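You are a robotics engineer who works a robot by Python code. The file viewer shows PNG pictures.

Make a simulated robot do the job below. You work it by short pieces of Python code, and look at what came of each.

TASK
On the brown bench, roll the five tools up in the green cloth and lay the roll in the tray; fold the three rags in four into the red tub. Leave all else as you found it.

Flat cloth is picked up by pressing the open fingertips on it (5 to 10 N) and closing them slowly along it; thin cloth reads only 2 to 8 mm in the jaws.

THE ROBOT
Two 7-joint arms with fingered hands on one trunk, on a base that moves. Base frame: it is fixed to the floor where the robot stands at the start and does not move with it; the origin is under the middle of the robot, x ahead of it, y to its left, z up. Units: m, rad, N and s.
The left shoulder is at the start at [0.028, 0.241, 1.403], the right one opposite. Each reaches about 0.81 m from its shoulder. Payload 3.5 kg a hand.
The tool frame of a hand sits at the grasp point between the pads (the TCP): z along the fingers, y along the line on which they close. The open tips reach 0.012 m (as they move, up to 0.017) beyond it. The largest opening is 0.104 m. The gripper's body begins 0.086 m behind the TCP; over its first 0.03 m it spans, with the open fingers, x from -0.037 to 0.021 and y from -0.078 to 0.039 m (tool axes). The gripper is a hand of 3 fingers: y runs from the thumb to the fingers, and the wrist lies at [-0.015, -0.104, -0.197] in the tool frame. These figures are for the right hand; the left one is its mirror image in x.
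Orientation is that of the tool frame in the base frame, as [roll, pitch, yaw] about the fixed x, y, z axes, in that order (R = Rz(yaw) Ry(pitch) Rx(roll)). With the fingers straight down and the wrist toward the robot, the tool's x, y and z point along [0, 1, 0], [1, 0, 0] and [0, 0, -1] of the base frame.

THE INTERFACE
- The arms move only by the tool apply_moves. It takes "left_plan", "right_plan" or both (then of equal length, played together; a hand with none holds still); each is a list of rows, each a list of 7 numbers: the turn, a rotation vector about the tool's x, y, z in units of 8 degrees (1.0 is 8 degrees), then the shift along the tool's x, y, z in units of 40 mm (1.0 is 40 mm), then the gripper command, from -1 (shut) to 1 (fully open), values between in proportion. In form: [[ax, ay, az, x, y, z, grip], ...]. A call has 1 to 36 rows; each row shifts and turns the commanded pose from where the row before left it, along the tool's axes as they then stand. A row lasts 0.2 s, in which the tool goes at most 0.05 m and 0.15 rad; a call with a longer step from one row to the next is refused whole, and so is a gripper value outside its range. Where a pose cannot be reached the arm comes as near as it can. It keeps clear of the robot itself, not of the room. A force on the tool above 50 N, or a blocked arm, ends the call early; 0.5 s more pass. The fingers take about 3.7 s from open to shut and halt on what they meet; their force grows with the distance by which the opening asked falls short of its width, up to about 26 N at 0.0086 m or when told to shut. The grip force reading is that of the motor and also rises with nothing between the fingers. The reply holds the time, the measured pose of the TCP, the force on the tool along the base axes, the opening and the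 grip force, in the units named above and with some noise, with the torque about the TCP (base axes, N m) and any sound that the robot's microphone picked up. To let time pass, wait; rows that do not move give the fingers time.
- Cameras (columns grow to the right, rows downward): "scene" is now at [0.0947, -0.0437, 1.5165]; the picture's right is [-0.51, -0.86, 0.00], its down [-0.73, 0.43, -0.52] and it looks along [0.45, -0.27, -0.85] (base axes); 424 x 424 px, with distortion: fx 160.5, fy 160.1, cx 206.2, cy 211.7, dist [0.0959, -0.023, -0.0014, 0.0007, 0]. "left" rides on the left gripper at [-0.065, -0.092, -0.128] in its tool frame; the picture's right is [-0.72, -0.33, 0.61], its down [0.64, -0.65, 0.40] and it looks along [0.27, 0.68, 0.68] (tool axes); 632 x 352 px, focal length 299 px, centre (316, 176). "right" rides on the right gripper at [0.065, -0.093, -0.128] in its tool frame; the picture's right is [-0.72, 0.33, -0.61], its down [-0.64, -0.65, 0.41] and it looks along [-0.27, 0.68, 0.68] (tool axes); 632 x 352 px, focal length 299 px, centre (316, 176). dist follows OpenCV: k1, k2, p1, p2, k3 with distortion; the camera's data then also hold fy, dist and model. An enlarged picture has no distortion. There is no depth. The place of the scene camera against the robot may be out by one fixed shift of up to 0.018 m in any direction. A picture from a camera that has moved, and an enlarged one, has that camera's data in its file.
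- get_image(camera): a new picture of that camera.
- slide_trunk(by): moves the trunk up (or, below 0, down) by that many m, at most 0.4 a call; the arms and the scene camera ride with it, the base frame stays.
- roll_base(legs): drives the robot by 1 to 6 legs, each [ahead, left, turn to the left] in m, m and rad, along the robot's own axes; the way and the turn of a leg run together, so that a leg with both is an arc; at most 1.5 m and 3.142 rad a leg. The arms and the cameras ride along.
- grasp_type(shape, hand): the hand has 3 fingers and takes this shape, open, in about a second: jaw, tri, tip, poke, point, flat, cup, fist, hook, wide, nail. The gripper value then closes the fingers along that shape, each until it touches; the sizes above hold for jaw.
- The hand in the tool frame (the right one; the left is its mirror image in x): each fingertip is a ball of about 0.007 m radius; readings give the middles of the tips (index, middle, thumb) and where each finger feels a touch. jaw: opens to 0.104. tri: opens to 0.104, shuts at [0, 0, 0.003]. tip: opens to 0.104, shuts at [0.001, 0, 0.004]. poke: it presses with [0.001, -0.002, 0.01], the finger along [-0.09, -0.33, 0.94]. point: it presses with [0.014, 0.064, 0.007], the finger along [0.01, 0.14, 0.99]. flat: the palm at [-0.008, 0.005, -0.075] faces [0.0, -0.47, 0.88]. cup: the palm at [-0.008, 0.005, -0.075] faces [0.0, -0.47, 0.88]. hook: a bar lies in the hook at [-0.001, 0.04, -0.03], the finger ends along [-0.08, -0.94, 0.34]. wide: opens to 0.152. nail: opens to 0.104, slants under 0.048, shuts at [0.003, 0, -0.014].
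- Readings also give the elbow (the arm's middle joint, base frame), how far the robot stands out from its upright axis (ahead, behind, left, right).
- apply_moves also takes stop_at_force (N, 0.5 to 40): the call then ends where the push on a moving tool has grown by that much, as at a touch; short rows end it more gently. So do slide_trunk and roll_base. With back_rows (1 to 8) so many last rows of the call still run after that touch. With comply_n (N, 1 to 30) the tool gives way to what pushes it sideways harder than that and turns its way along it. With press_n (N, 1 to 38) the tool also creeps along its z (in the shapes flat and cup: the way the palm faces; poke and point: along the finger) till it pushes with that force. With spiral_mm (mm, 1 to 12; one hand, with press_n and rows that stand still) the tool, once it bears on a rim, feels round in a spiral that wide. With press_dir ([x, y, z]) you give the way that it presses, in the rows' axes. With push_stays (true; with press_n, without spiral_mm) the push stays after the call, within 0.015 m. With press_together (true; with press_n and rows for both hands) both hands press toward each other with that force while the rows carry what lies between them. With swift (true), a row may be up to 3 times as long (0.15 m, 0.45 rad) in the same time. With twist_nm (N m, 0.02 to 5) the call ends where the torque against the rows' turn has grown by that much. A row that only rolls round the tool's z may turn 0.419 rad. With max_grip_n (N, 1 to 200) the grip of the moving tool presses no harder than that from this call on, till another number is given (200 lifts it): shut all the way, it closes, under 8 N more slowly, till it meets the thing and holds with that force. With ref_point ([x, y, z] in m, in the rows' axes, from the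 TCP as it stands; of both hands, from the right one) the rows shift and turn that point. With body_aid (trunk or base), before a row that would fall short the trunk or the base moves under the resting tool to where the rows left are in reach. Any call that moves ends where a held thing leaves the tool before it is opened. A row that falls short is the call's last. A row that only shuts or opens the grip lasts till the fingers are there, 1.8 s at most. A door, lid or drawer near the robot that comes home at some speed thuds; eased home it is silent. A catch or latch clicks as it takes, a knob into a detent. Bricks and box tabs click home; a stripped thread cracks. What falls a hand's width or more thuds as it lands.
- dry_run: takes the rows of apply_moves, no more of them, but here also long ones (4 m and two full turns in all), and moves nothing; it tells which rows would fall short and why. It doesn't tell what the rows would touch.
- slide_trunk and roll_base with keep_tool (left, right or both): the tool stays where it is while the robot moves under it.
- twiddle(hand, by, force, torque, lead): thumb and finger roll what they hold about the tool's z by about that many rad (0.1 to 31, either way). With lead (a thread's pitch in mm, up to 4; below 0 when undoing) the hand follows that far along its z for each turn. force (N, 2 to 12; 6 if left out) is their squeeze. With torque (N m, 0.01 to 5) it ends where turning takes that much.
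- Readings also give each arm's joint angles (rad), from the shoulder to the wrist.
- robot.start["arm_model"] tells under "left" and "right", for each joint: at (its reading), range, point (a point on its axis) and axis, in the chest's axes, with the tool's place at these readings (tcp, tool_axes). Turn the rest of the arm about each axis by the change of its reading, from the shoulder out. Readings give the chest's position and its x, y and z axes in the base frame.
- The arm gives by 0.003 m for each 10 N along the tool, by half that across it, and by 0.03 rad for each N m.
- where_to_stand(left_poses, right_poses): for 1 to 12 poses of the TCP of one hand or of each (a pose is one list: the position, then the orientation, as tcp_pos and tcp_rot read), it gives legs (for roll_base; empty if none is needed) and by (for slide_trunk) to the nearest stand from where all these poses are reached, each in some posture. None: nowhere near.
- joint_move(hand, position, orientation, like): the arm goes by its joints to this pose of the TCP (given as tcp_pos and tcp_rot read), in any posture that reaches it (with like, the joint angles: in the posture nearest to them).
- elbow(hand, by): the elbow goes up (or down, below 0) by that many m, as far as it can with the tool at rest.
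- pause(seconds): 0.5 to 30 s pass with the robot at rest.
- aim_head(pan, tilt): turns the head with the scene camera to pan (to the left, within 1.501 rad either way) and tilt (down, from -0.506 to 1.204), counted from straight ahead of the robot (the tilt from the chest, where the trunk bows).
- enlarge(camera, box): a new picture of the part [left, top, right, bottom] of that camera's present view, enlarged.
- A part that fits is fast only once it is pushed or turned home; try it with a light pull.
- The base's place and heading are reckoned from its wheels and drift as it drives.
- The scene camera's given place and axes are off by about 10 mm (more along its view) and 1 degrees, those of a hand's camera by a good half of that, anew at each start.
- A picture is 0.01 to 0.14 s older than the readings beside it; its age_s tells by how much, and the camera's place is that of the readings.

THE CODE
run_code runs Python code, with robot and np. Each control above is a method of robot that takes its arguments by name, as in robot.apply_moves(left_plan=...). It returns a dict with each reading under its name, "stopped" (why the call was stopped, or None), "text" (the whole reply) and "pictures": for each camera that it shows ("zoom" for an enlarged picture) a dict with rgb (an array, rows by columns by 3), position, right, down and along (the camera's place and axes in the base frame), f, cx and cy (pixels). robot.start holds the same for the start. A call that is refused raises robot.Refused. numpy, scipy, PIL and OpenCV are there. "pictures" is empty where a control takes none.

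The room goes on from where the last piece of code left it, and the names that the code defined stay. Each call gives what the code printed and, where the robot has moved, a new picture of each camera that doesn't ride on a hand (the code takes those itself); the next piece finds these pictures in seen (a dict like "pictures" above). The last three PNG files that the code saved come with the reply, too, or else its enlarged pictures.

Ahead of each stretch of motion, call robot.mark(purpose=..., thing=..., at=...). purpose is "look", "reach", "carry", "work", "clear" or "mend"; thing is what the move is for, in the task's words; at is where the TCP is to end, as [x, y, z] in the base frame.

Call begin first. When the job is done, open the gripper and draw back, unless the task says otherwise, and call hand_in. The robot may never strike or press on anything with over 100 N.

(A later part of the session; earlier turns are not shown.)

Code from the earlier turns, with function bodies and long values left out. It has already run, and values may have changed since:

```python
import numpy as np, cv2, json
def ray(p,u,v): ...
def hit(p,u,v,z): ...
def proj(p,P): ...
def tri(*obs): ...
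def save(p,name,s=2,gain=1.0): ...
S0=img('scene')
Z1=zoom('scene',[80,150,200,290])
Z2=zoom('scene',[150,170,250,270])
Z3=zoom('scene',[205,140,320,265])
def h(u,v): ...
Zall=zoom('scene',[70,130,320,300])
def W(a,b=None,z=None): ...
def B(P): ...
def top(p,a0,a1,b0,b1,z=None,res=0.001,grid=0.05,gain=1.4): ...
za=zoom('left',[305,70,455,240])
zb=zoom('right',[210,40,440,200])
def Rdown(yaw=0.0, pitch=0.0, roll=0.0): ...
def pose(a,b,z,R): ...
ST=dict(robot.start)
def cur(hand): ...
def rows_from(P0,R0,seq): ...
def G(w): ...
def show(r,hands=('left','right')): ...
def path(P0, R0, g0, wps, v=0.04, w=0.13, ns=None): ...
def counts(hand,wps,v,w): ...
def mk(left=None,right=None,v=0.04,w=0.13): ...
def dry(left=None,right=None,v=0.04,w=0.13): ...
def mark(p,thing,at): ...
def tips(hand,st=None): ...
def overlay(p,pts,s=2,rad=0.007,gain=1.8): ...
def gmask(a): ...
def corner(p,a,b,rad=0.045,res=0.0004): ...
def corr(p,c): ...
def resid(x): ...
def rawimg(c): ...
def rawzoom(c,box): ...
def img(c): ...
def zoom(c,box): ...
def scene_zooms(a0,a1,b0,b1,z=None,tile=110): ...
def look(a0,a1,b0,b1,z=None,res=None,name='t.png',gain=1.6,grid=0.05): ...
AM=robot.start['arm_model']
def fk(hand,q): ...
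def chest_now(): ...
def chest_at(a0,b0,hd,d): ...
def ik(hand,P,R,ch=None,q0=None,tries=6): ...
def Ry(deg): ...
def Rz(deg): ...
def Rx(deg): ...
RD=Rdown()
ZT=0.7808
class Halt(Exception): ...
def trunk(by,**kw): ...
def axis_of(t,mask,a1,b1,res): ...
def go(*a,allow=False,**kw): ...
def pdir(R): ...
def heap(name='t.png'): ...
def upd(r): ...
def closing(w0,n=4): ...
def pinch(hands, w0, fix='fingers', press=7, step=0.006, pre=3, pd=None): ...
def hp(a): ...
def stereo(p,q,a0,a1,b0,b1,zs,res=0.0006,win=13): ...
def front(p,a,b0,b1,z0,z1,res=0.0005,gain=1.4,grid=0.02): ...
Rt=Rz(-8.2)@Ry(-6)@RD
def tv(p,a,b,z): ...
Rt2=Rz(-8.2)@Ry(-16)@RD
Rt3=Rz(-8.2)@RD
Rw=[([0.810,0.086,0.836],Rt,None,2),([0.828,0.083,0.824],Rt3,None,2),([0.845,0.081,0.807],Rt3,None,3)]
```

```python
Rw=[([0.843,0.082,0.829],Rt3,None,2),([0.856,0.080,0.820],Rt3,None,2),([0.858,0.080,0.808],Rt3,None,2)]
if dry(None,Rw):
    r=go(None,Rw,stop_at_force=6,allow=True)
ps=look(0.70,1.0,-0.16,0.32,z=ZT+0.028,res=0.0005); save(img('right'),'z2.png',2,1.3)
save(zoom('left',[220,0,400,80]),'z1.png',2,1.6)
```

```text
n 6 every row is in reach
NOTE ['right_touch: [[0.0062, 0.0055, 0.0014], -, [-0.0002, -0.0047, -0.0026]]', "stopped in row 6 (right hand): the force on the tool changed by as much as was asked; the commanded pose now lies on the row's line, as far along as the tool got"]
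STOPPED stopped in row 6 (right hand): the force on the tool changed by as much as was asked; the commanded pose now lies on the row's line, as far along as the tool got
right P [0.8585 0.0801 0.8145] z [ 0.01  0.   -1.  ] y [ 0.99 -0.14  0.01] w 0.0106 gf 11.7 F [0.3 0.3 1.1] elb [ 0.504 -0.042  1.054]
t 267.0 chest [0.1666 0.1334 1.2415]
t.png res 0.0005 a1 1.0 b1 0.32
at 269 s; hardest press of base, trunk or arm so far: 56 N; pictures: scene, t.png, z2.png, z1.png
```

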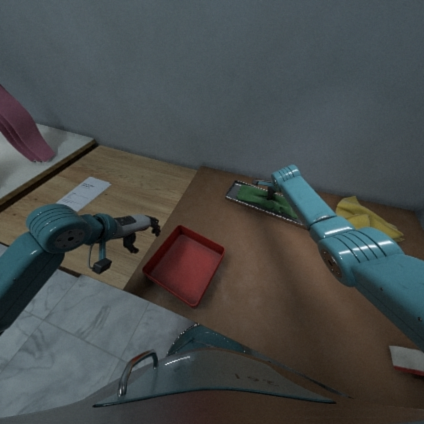

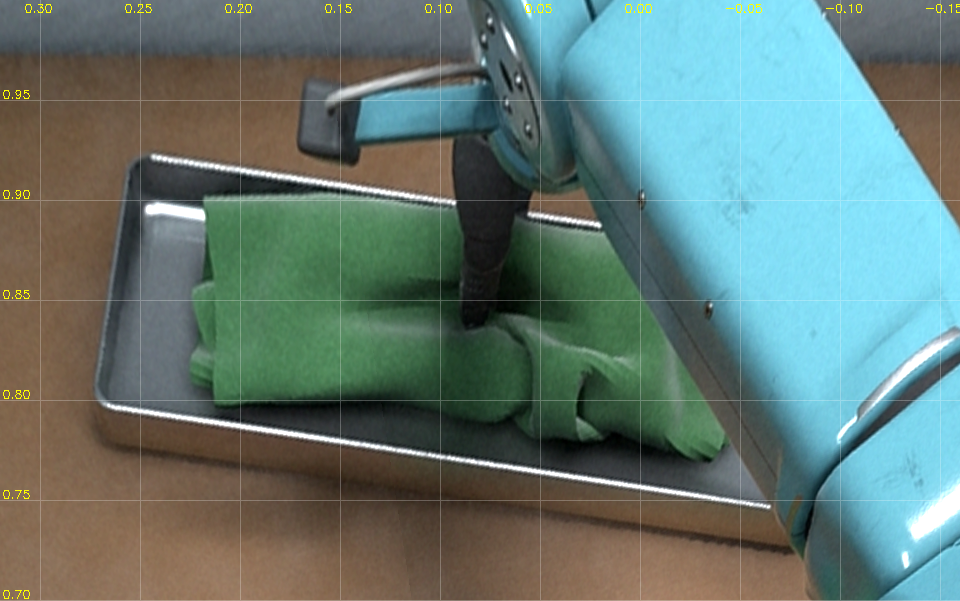

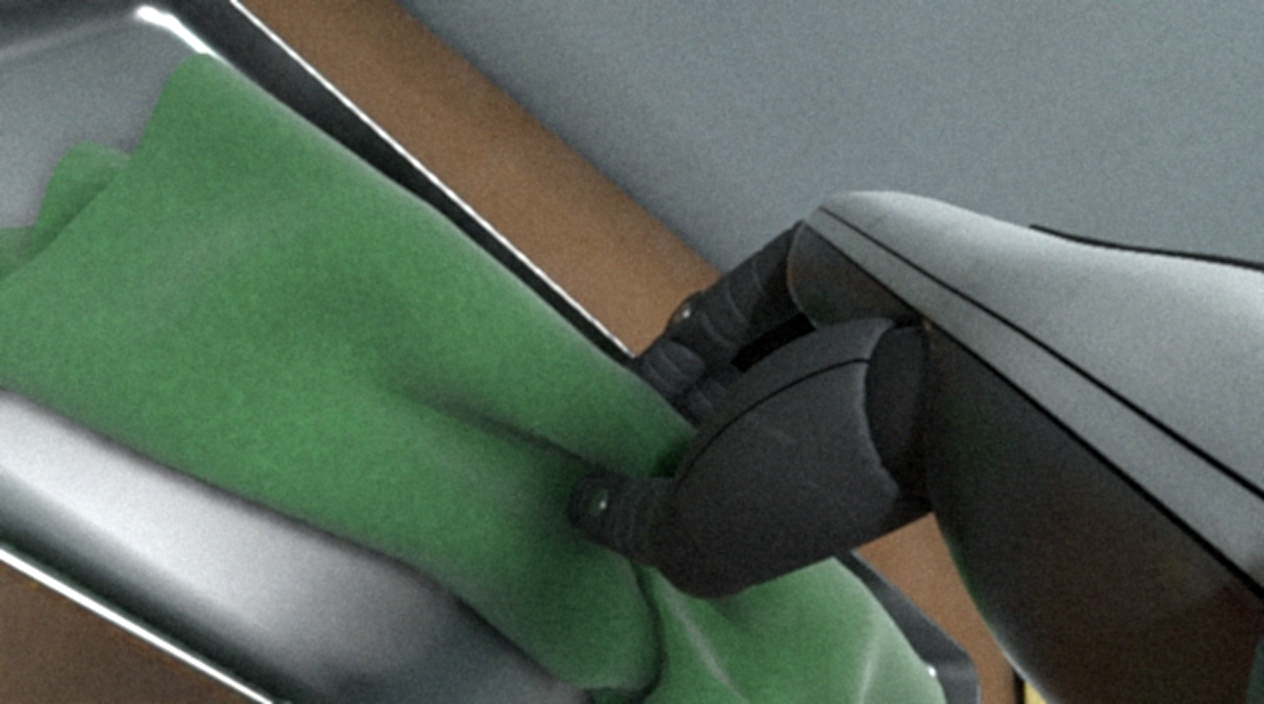

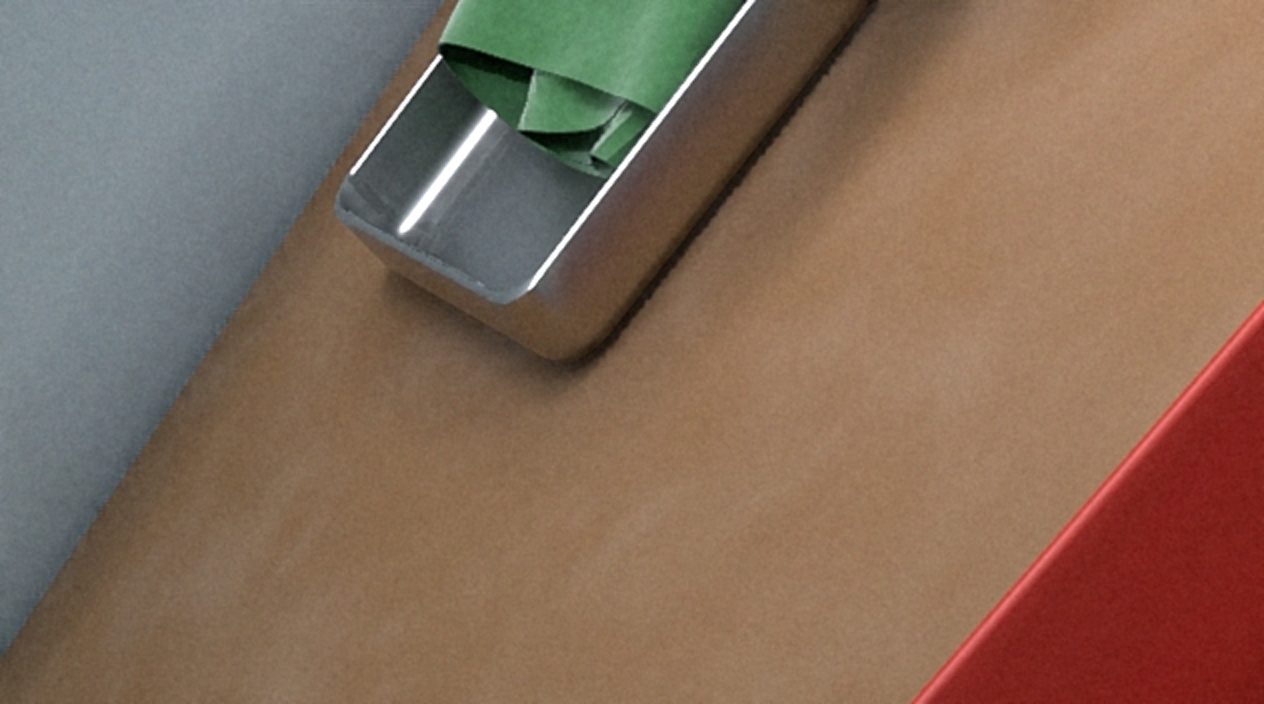

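```python
mark('clear','roll',[0.85,0.07,0.90])
r=go(None,[([0.856,0.080,0.816],Rt3,G(0.03),3),(None,None,G(0.05),2),([0.855,0.08,0.86],Rt3,None,3),([0.82,0.02,0.92],Rz(-4)@RD,None)])
save(img('right'),'z2.png',2,1.3)
save(zoom('left',[220,0,400,80]),'z1.png',2,1.6)
ps=look(0.70,1.0,-0.16,0.32,z=ZT+0.028,res=0.0005)
```

```text
right P [0.8189 0.0201 0.9185] z [ 0. -0. -1.] y [ 1.   -0.07  0.  ] w 0.0505 gf 0.0 F [-0.   0.3 -0.2] elb [ 0.484 -0.123  1.03 ]
t 272.6 chest [0.1669 0.1336 1.2415]
t.png res 0.0005 a1 1.0 b1 0.32
at 273 s; hardest press of base, trunk or arm so far: 56 N; pictures: scene, z2.png, z1.png, t.png
```

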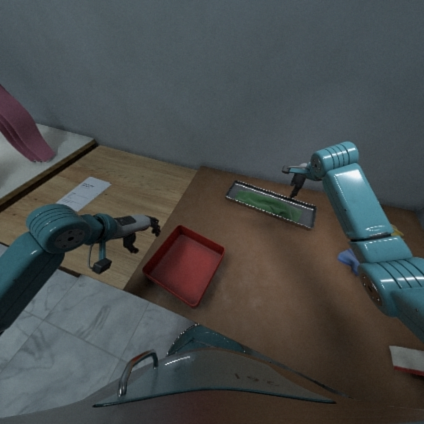

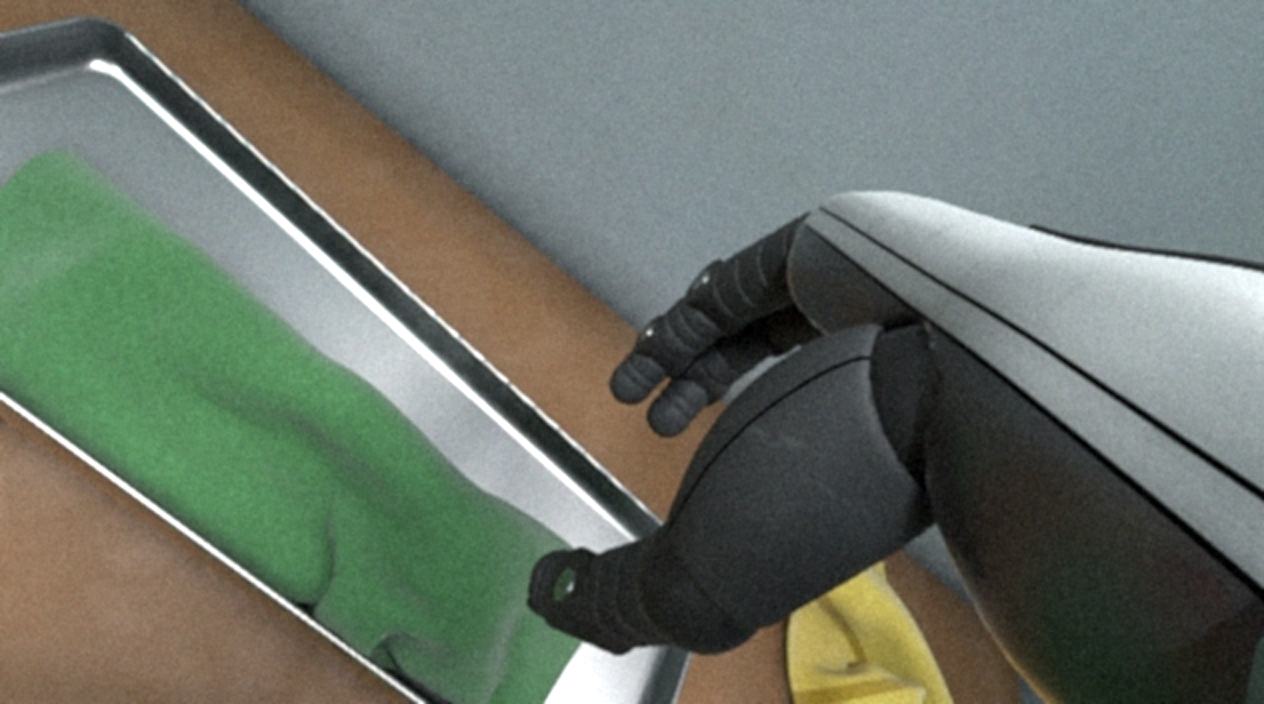

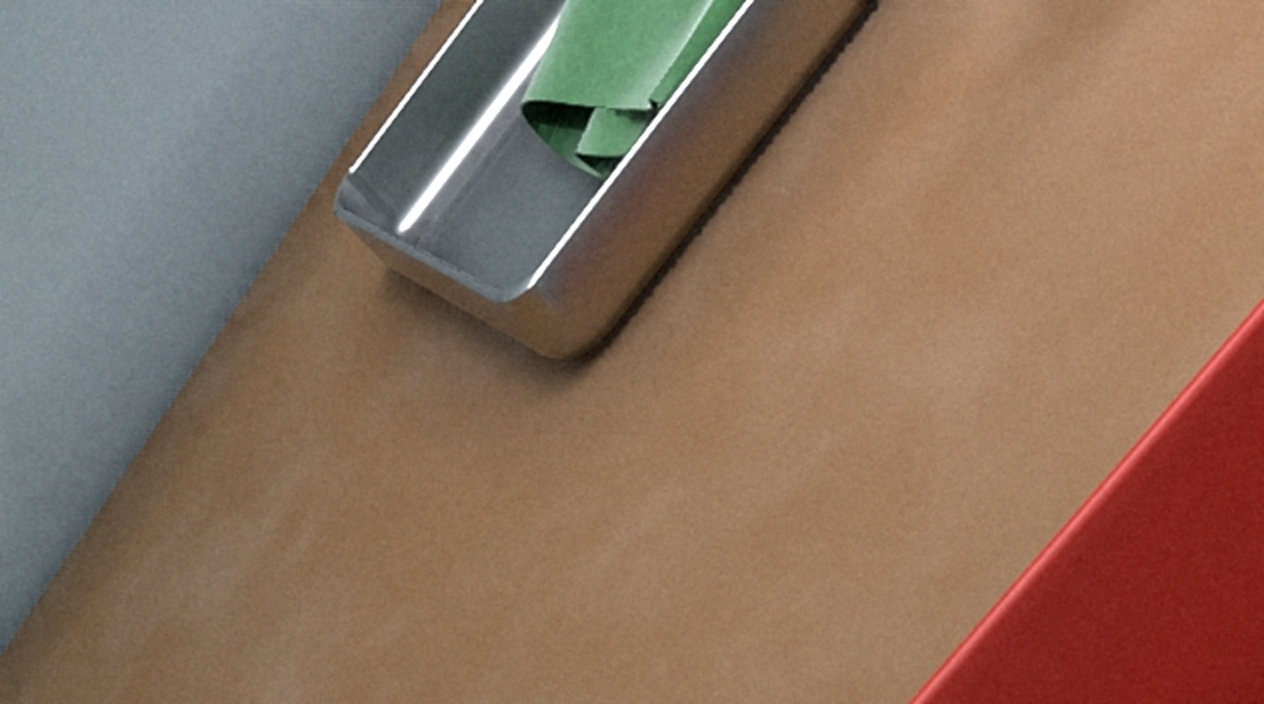

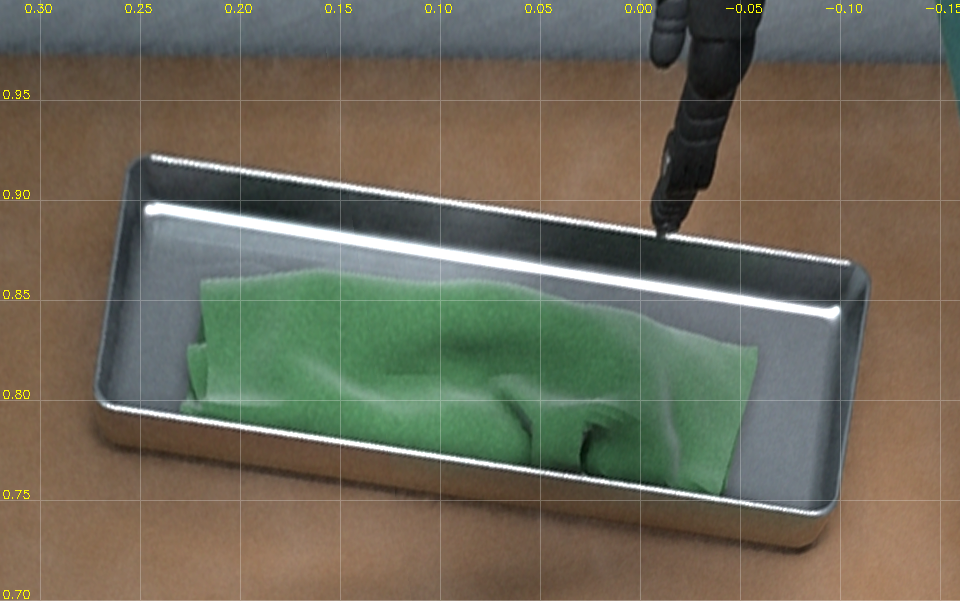

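```python
import inspect
p=img('scene')
save(p,'s.png',2)
pics=look(0.28,1.05,-0.55,-0.05,name='t.png')
```

```text
t.png res 0.0007700000000000001 a1 1.05 b1 -0.05
at 273 s; hardest press of base, trunk or arm so far: 56 N; pictures: s.png, t.png
```

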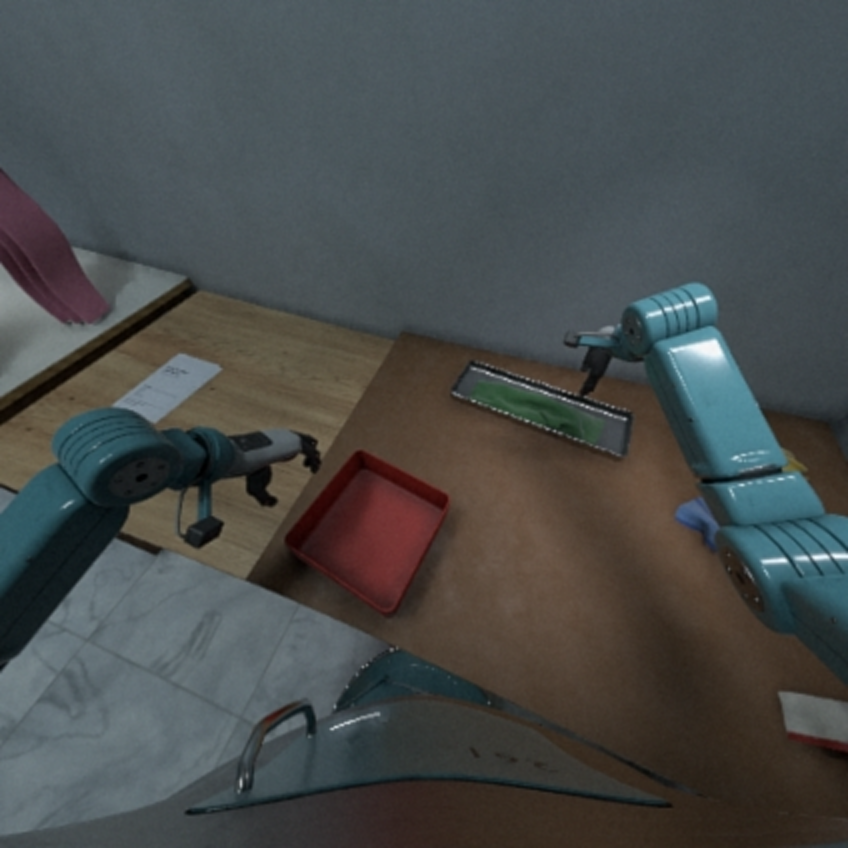

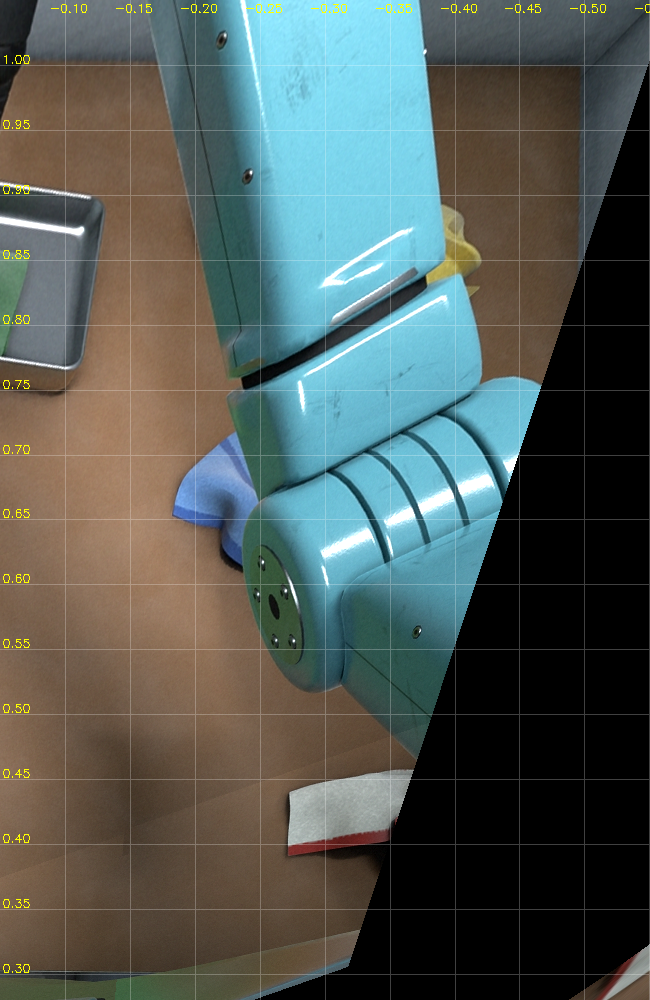

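```python
names=[]
for k,v in list(globals().items()):
    if isinstance(v,dict) and 'rgb' in v: names.append((k,v['rgb'].shape,np.round(B(v['position']),2).tolist()))
    elif isinstance(v,list) and len(v) and isinstance(v[0],dict) and 'rgb' in v[0]: names.append((k,len(v),np.round(B(v[0]['position']),2).tolist()))
print(names)
import os
print([f for f in os.listdir('.') if f.endswith('png')])
pr=img('right');pl=img('left')
save(np.vstack([pr['rgb'],pl['rgb']]),'h.png',1.5,1.5)
```

```text
[('L0', (352, 632, 3), [0.39, 0.05, 1.26]), ('S0', (424, 424, 3), [0.1, -0.0, 1.52]), ('Z1', (424, 424, 3), [0.1, -0.0, 1.52]), ('Z2', (424, 424, 3), [0.1, -0.0, 1.52]), ('Z3', (424, 424, 3), [0.1, -0.0, 1.52]), ('p', (424, 424, 3), [0.28, 0.19, 1.36]), ('Zall', (424, 424, 3), [0.1, -0.0, 1.52]), ('za', (352, 632, 3), [0.39, 0.05, 1.26]), ('zb', (352, 632, 3), [0.19, -0.37, 1.06]), ('zc', (424, 424, 3), [0.1, -0.0, 1.52]), ('q', (352, 632, 3), [0.35, -0.15, 1.02]), ('A_S', 4, [0.1, -0.0, 1.52]), ('A_L', (352, 632, 3), [0.34, 0.39, 1.32]), ('A_R', (352, 632, 3), [0.4, -0.1, 1.32]), ('S1', (424, 424, 3), [0.24, 0.07, 1.26]), ('L1', (352, 632, 3), [0.52, 0.28, 1.06]), ('R1', (352, 632, 3), [0.38, -0.19, 1.06]), ('B_S', 4, [0.24, 0.07, 1.26]), ('zl', (352, 632, 3), [0.43, 0.3, 1.02]), ('zr', (352, 632, 3), [0.35, -0.15, 1.02]), ('zsl', (424, 424, 3), [0.24, 0.07, 1.26]), ('zsr', (424, 424, 3), [0.24, 0.07, 1.26]), ('q0', (424, 424, 3), [0.25, 0.08, 1.26]), ('L2', (352, 632, 3), [0.53, 0.29, 1.05]), ('R2', (352, 632, 3), [0.38, -0.19, 1.06]), ('ps', 3, [0.28, 0.19, 1.36]), ('qa', (424, 424, 3), [0.12, 0.01, 1.52]), ('qb', (424, 424, 3), [0.25, 0.08, 1.26]), ('pl', (352, 632, 3), [0.35, 0.4, 1.02]), ('pr', (352, 632, 3), [0.78, 0.15, 1.07]), ('p1', (424, 424, 3), [0.26, 0.06, 1.36]), ('p2',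 (424, 424, 3), [0.26, 0.06, 1.36]), ('zs_', (424, 424, 3), [0.29, 0.13, 1.36]), ('pics', 7, [0.28, 0.19, 1.36])]
['t.png', 't0.png', 'tl.png', 's.png', 'z3.png', 'z1.png', 'z.png', 'tr.png', 'left.png', 'z2.png', 'right.png']
at 273 s; hardest press of base, trunk or arm so far: 56 N; pictures: h.png
```

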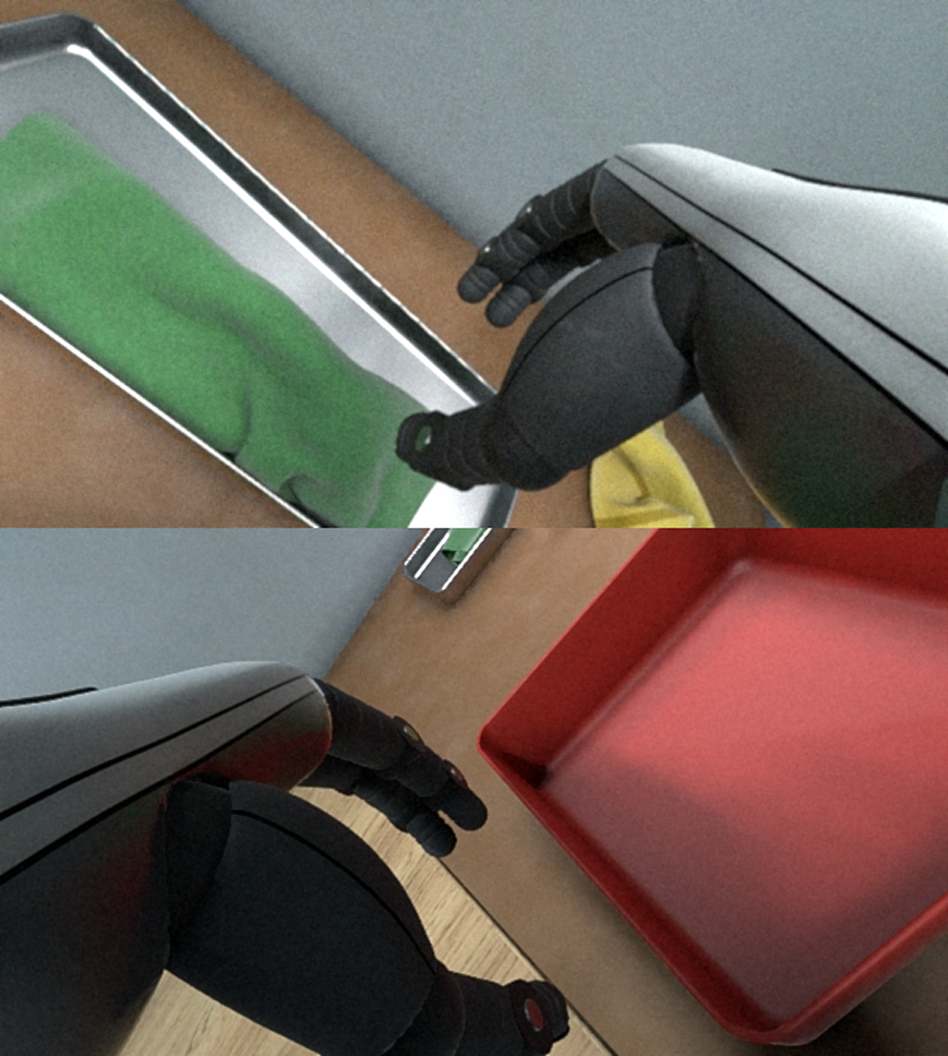

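```python
for nm in ('Z1','Z2','Z3','Zall','zc','S0','qa'):
    q=globals()[nm]; print(nm,q['f'],np.round(B(hit(q,212,212,ZT)) if False else hit(q,212,212,ZT),3))
save(np.hstack([Z1['rgb'],Z2['rgb'],Z3['rgb']]),'z.png',1.3,1.5)
save(top([S0,Zall],0.28,1.05,-0.55,-0.05,res=0.0008),'t.png',1)
save(np.vstack([za['rgb'],zb['rgb']]),'h.png',1.5,1.5)
```

```text
Z1 493.4 [0.611 0.036 0.781]
Z2 685.0 [ 0.458 -0.221  0.781]
Z3 551.2 [ 0.381 -0.563  0.781]
Zall 284.8 [ 0.494 -0.217  0.781]
zc 1162.8 [ 0.345 -0.47   0.781]
S0 160.5 [ 0.467 -0.3    0.781]
qa 461.3 [0.649 0.021 0.781]
at 273 s; hardest press of base, trunk or arm so far: 56 N; pictures: z.png, t.png, h.png
```

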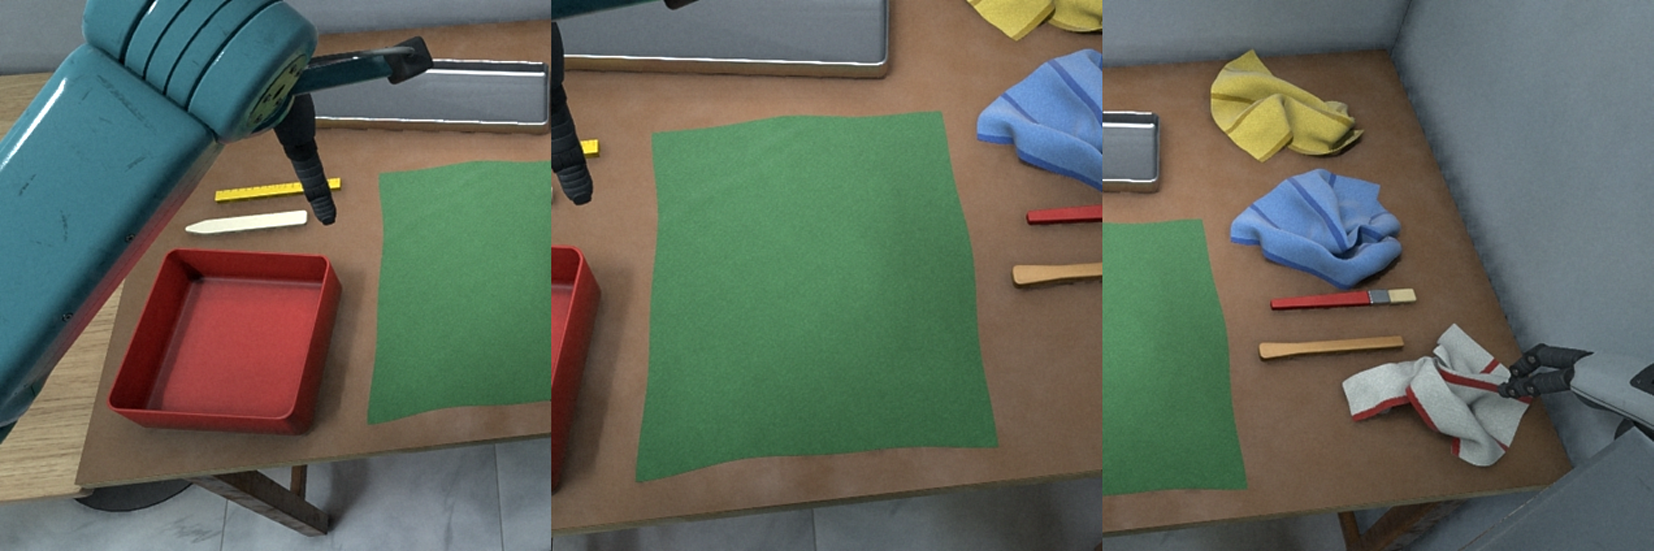

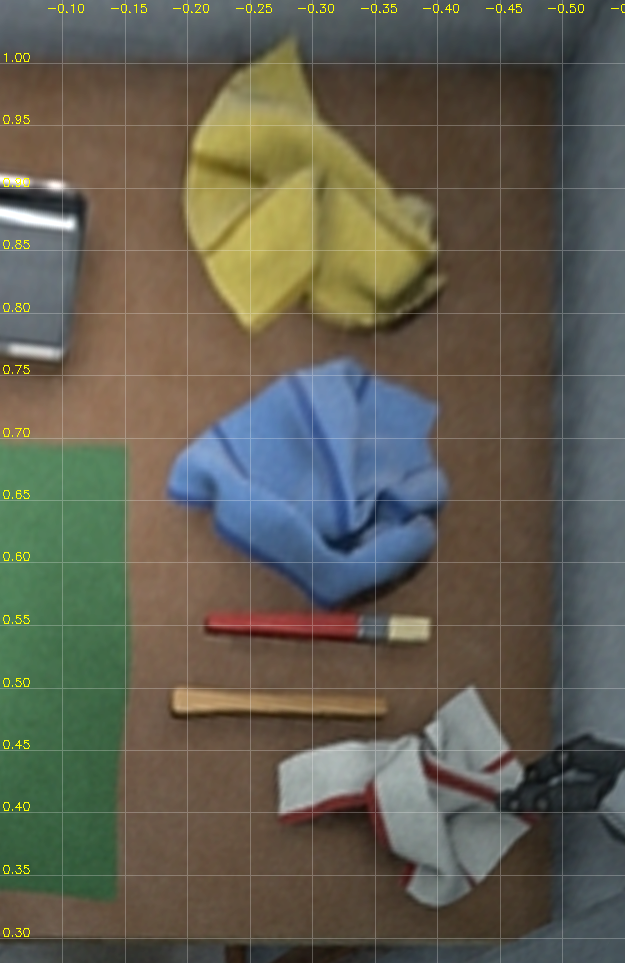

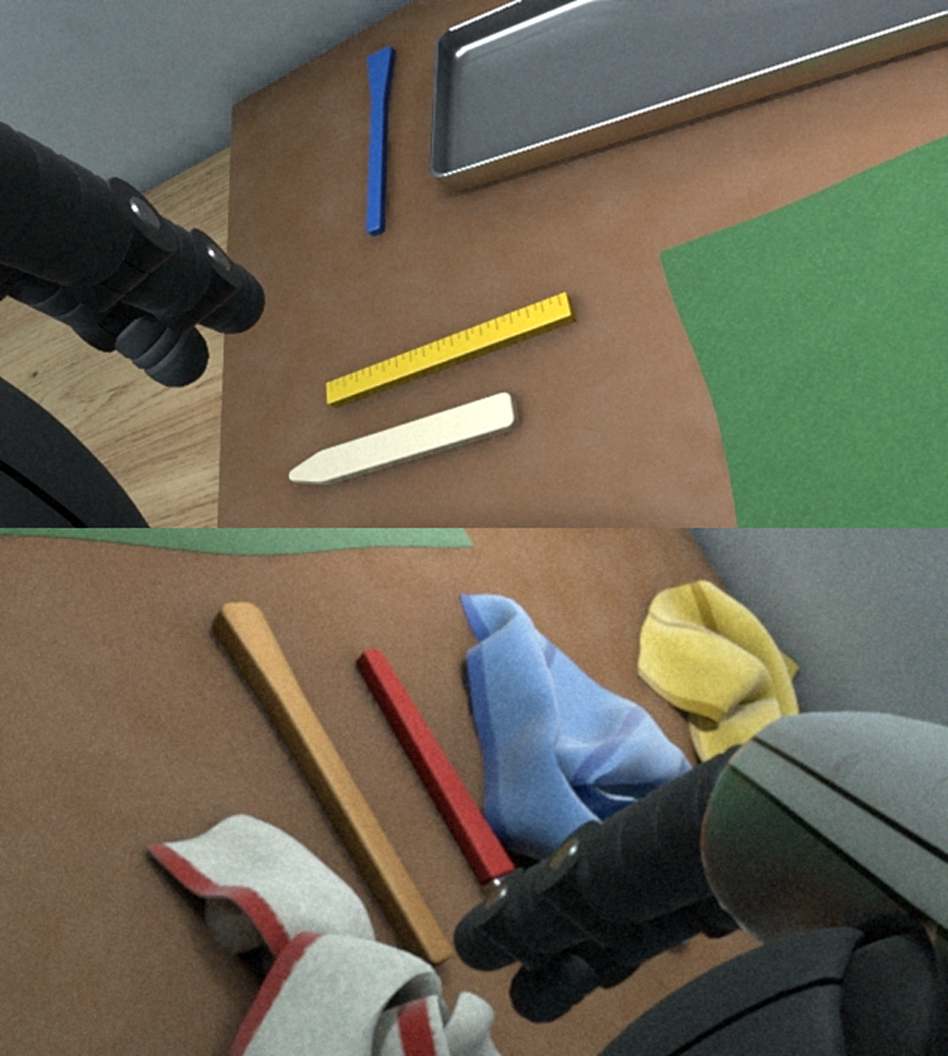

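```python
print(np.array(AM['right']['range']).round(2)); print(ST['right_joint angles'], ST['left_joint angles'])
for yaw in (-56,-40,-20,0,30):
    for P in ([0.83,-0.27,0.795],[0.81,-0.25,0.90],[0.75,-0.22,1.15]):
        print(yaw,P,ik('right',P,Rz(yaw)@RD))
```

```text
[[-1.15  2.97]
 [-0.4   2.57]
 [-2.57  2.57]
 [ 0.03  2.51]
 [-2.86  2.86]
 [-2.01  2.01]
 [-3.    3.  ]]
[0.74, 0.398, -0.293, 1.45, 0.15, -1.445, 0.606] [0.243, 0.653, -0.332, 2.236, 0.731, -1.382, 0.024]
-56 [0.83, -0.27, 0.795] (np.float64(0.0), array([ 0.73,  0.59, -0.13,  0.76, -0.04, -1.13,  1.16]), array([ 0.486, -0.181,  1.051]), array([ 0.778, -0.219,  0.948]))
-56 [0.81, -0.25, 0.9] (np.float64(0.0), array([ 0.62,  0.62,  0.03,  1.28, -0.04, -1.56,  1.05]), array([ 0.466, -0.2  ,  1.041]), array([ 0.758, -0.199,  1.053]))
-56 [0.75, -0.22, 1.15] (np.float64(0.0), array([ 1.18,  0.14,  0.52,  1.69, -0.95, -1.95,  0.13]), array([ 0.545, -0.045,  1.122]), array([ 0.698, -0.169,  1.303]))
-40 [0.83, -0.27, 0.795] (np.float64(0.0), array([ 0.61,  0.63, -0.06,  0.89,  0.1 , -1.02,  0.87]), array([ 0.465, -0.202,  1.04 ]), array([ 0.766, -0.236,  0.948]))
-40 [0.81, -0.25, 0.9] (np.float64(0.0), array([ 0.52,  0.67,  0.08,  1.37,  0.11, -1.43,  0.81]), array([ 0.448, -0.22 ,  1.036]), array([ 0.746, -0.216,  1.053]))
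-40 [0.75, -0.22, 1.15] (np.float64(0.0), array([ 1.14,  1.23, -0.53,  1.76,  0.79, -1.95,  1.14]), array([ 0.469, -0.309,  1.202]), array([ 0.686, -0.186,  1.303]))
-20 [0.83, -0.27, 0.795] (np.float64(0.0), array([ 0.54,  0.69, -0.03,  0.92,  0.39, -0.87,  0.42]), array([ 0.452, -0.223,  1.042]), array([ 0.758, -0.26 ,  0.948]))
-20 [0.81, -0.25, 0.9] (np.float64(0.0), array([ 0.44,  0.73,  0.14,  1.39,  0.36, -1.28,  0.47]), array([ 0.433, -0.243,  1.04 ]), array([ 0.738, -0.24 ,  1.053]))
-20 [0.75, -0.22, 1.15] (np.float64(0.0), array([ 0.84,  1.04,  0.02,  1.78,  0.67, -1.95,  0.63]), array([ 0.474, -0.287,  1.146]), array([ 0.678, -0.21 ,  1.303]))
0 [0.83, -0.27, 0.795] (np.float64(0.0), array([ 0.58,  0.71,  0.05,  0.8 ,  0.73, -0.81, -0.21]), array([ 0.458, -0.227,  1.05 ]), array([ 0.759, -0.285,  0.948]))
0 [0.81, -0.25, 0.9] (np.float64(0.0), array([ 0.42,  0.78,  0.19,  1.32,  0.64, -1.18,  0.03]), array([ 0.43 , -0.256,  1.049]), array([ 0.739, -0.265,  1.053]))
0 [0.75, -0.22, 1.15] (np.float64(0.0), array([ 0.82,  0.91,  0.24,  1.73,  0.7 , -1.95,  0.18]), array([ 0.482, -0.265,  1.122]), array([ 0.679, -0.235,  1.303]))
30 [0.83, -0.27, 0.795] (np.float64(0.0094), array([ 0.95,  0.71,  0.28,  0.2 ,  0.88, -0.94, -1.29]), array([ 0.512, -0.212,  1.112]), array([ 0.767, -0.314,  0.952]))
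30 [0.81, -0.25, 0.9] (np.float64(0.0), array([ 0.59,  0.77,  0.27,  1.04,  0.93, -1.29, -0.75]), array([ 0.458, -0.245,  1.065]), array([ 0.756, -0.299,  1.053]))
30 [0.75, -0.22, 1.15] (np.float64(0.0), array([ 0.88,  0.92,  0.29,  1.53,  0.97, -1.93, -0.32]), array([ 0.488, -0.265,  1.133]), array([ 0.696, -0.269,  1.303]))
at 273 s; hardest press of base, trunk or arm so far: 56 N; pictures: none, as the robot has not moved
```

```python
mark('reach','yellow rag',[0.80,-0.245,0.89])
wp=[([0.80,-0.245,0.89],Rz(-50)@RD,G(0.057))]
if dry(None,wp): go(None,wp)
pr=img('right'); save(pr,'h.png',2,1.4)
ps=look(0.70,1.04,-0.47,-0.13,name='t.png')
```

```text
n 7 every row is in reach
right P [ 0.7999 -0.2456  0.8904] z [-0.  0. -1.] y [ 0.64 -0.77 -0.01] w 0.0555 gf 0.1 F [-0.1 -0.  -0.4] elb [ 0.45  -0.209  1.031]
t 274.5 chest [0.1669 0.1335 1.2413]
t.png res 0.0003400000000000001 a1 1.04 b1 -0.13
at 274 s; hardest press of base, trunk or arm so far: 56 N; pictures: scene, h.png, t.png
```

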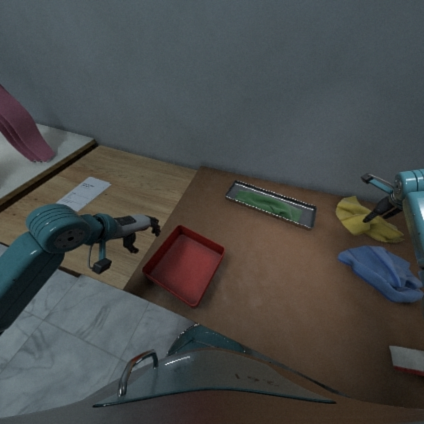

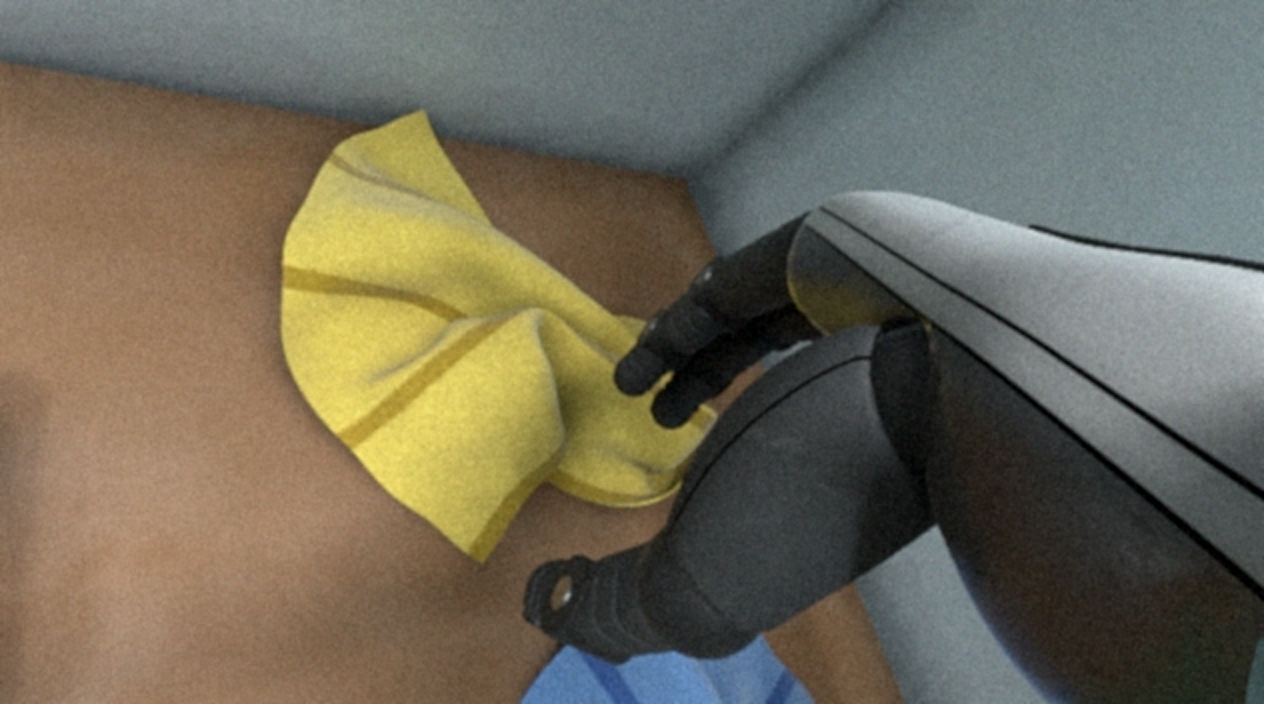

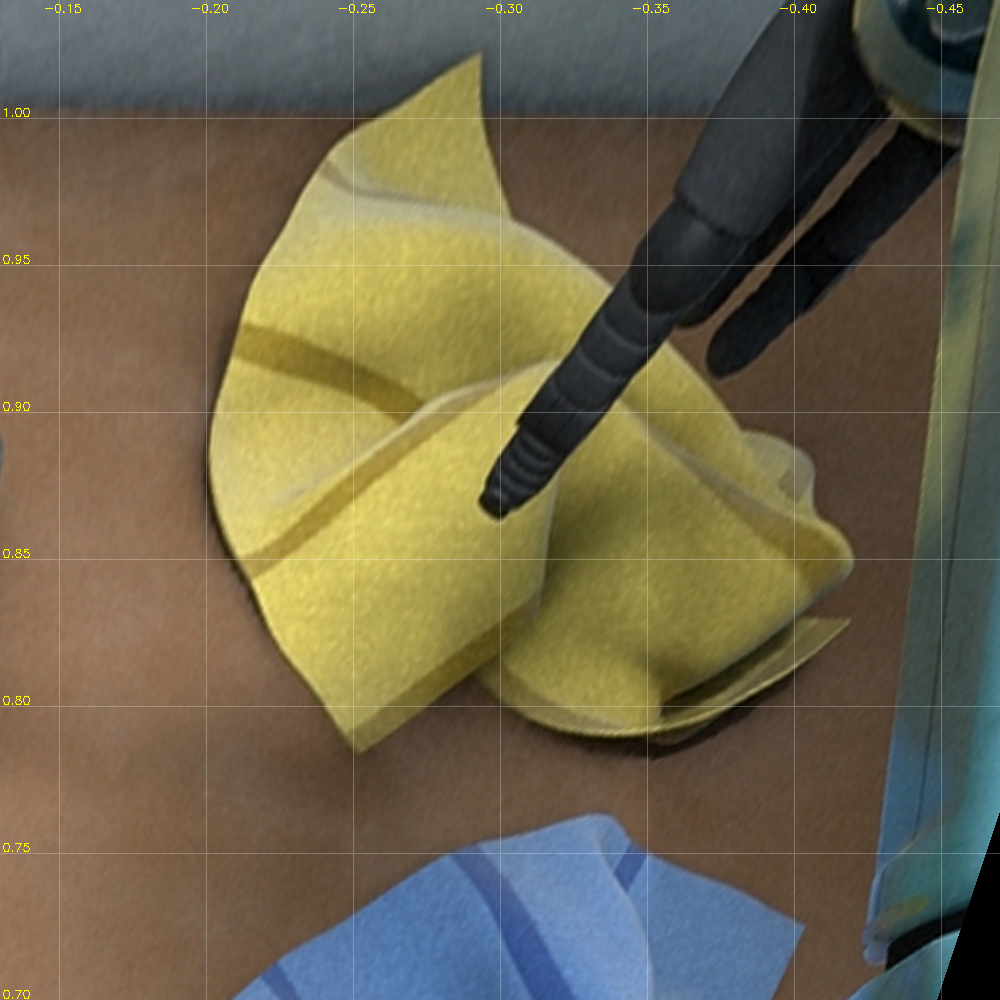

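```python
s=ps[0]
def T(hp_,ab):
    X,e=tri((pr,*h(*hp_)),tv(s,ab[0],ab[1],ZT)); return np.round(B(X) if False else X,4),np.round(e,4)
print('c1',T((485,562),(0.784,-0.252)))
print('stripe1 edge',T((348,440),(0.846,-0.213)))
print('stripe2 edge',T((283,277),(0.924,-0.211)))
print('stripe3 edge',T((333,158),(0.983,-0.240)))
print('c2',T((424,110),(1.022,-0.293)))
print('hem ridge',T((565,448),(0.835,-0.313)))
print('peak',T((537,310),(0.917,-0.32)))
save(top(pr,0.76,0.94,-0.37,-0.19,z=0.79,res=0.0003,grid=0.02),'tr.png',1)
```

```text
c1 (array([ 0.6144, -0.5567,  0.7756]), array([0.0003, 0.0003]))
stripe1 edge (array([ 0.6877, -0.5454,  0.7761]), array([0.0004, 0.0004]))
stripe2 edge (array([ 0.7517, -0.5607,  0.7897]), array([0.0017, 0.0017]))
stripe3 edge (array([ 0.7976, -0.618 ,  0.7837]), array([0.0014, 0.0014]))
c2 (array([ 0.8171, -0.6919,  0.7757]), array([0.0007, 0.0007]))
hem ridge (array([ 0.6277, -0.6133,  0.7923]), array([0.0006, 0.0006]))
peak (array([ 0.6875, -0.6351,  0.8087]), array([0.0016, 0.0016]))
at 274 s; hardest press of base, trunk or arm so far: 56 N; pictures: tr.png
```

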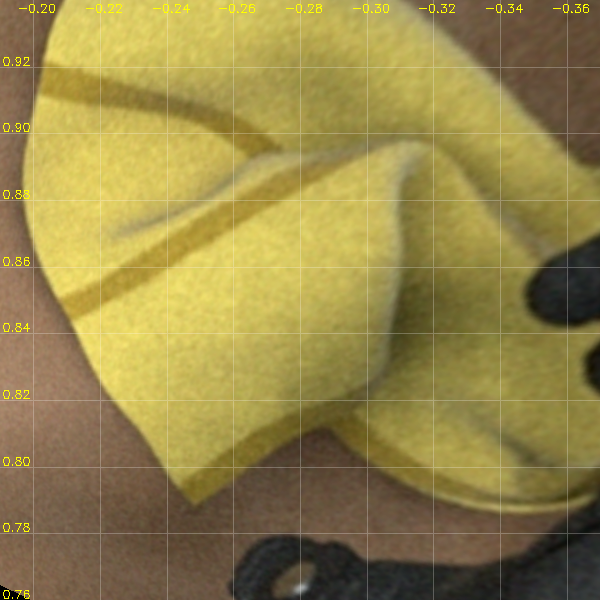

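```python
R=Rz(26)@RD
c1=np.array([0.787,-0.250]);e1=np.array([0.834,0.551]);e2=np.array([0.551,-0.834])
th=c1+0.010*e1+0.013*e2; Pc=th+0.0335*R[:2,1]; print(Pc, ik('right',[*Pc,0.788],R))
wp=[([Pc[0]-0.004,Pc[1],0.83],R,G(0.053)),([*Pc,0.795],R,None,3)]
dry(None,wp+[([*Pc,0.786],R,None)])
```

```text
[ 0.8326 -0.2406] (np.float64(0.0001), array([ 0.88,  0.63,  0.4 ,  0.34,  0.72, -0.93, -1.13]), array([ 0.507, -0.196,  1.088]), array([ 0.775, -0.285,  0.941]))
n 15 every row is in reach
at 274 s; hardest press of base, trunk or arm so far: 56 N; pictures: scene
```

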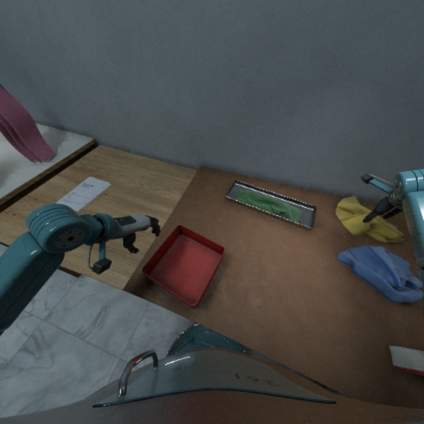

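```python
mark('reach','yellow rag',[*Pc,0.793])
go(None,wp)
pr=img('right')
r=pinch(['right'],0.053,fix='mid')
print(ST['right_touch'] if 'right_touch' in ST else '')
pr2=img('right'); save(np.vstack([pr['rgb'],pr2['rgb']]),'h.png',1.6,1.4)
```

```text
right P [ 0.8331 -0.2399  0.7944] z [ 0. -0. -1.] y [ 0.9   0.44 -0.  ] w 0.0524 gf 0.0 F [-0.9 -0.3  1.1] elb [ 0.498 -0.21   1.085]
t 277.6 chest [0.1669 0.1335 1.2413]
right P [ 0.8341 -0.2403  0.7926] z [ 0. -0. -1.] y [0.9  0.44 0.  ] w 0.0072 gf 26.0 F [-0.3 -0.8  7.6] elb [ 0.503 -0.206  1.091]
t 282.6 chest [0.1661 0.1338 1.2413]
[[0.0062, 0.0055, 0.0014], None, [-0.0002, -0.0047, -0.0026]]
at 283 s; hardest press of base, trunk or arm so far: 56 N; pictures: scene, h.png
```

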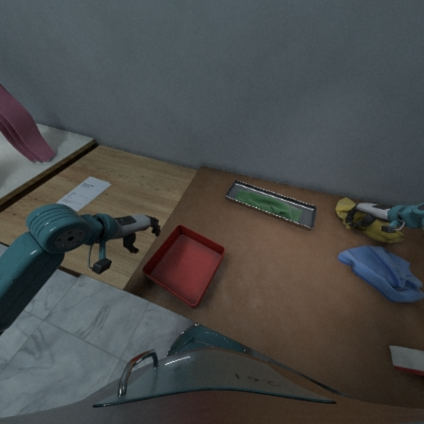

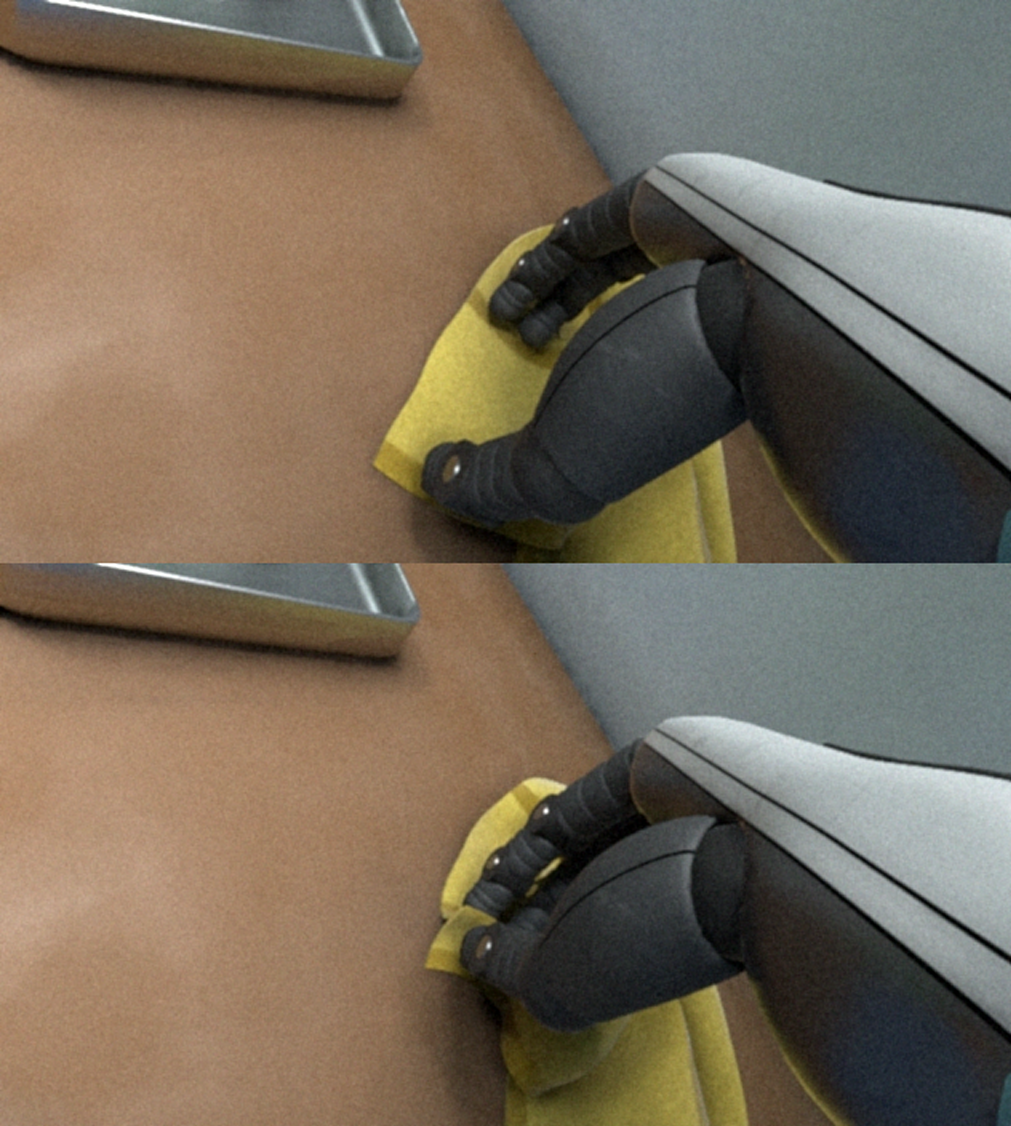

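```python
R2=Rz(15)@Ry(-15)@RD
mark('carry','yellow rag',[0.76,-0.22,1.15])
wp=[([0.834,-0.24,0.83],None,None,2),([0.82,-0.25,1.0],Rz(20)@Ry(-5)@RD,None),([0.76,-0.22,1.15],R2,None)]
if dry(None,wp,v=0.03): go(None,wp,v=0.03)
s=img('scene'); 
uv=proj(s,W(0.76,-0.22,0.98))[0]; print(uv)
z=zoom('scene',np.clip([uv[0]-110,uv[1]-110,uv[0]+70,uv[1]+70],0,424)); save(z,'z.png',2,1.5)
pr=img('right');pl=img('left'); save(np.vstack([pr['rgb'],pl['rgb']]),'h.png',1.5,1.4)
```

```text
n 14 every row is in reach
right P [ 0.7612 -0.2188  1.1461] z [ 0.25  0.07 -0.97] y [0.93 0.25 0.25] w 0.0061 gf 25.6 F [-1.3  0.4  0.4] elb [ 0.415 -0.326  1.127]
t 286.3 chest [0.1671 0.1333 1.2413]
[394.3357 205.3313]
at 288 s; hardest press of base, trunk or arm so far: 56 N; pictures: scene, z.png, h.png
```

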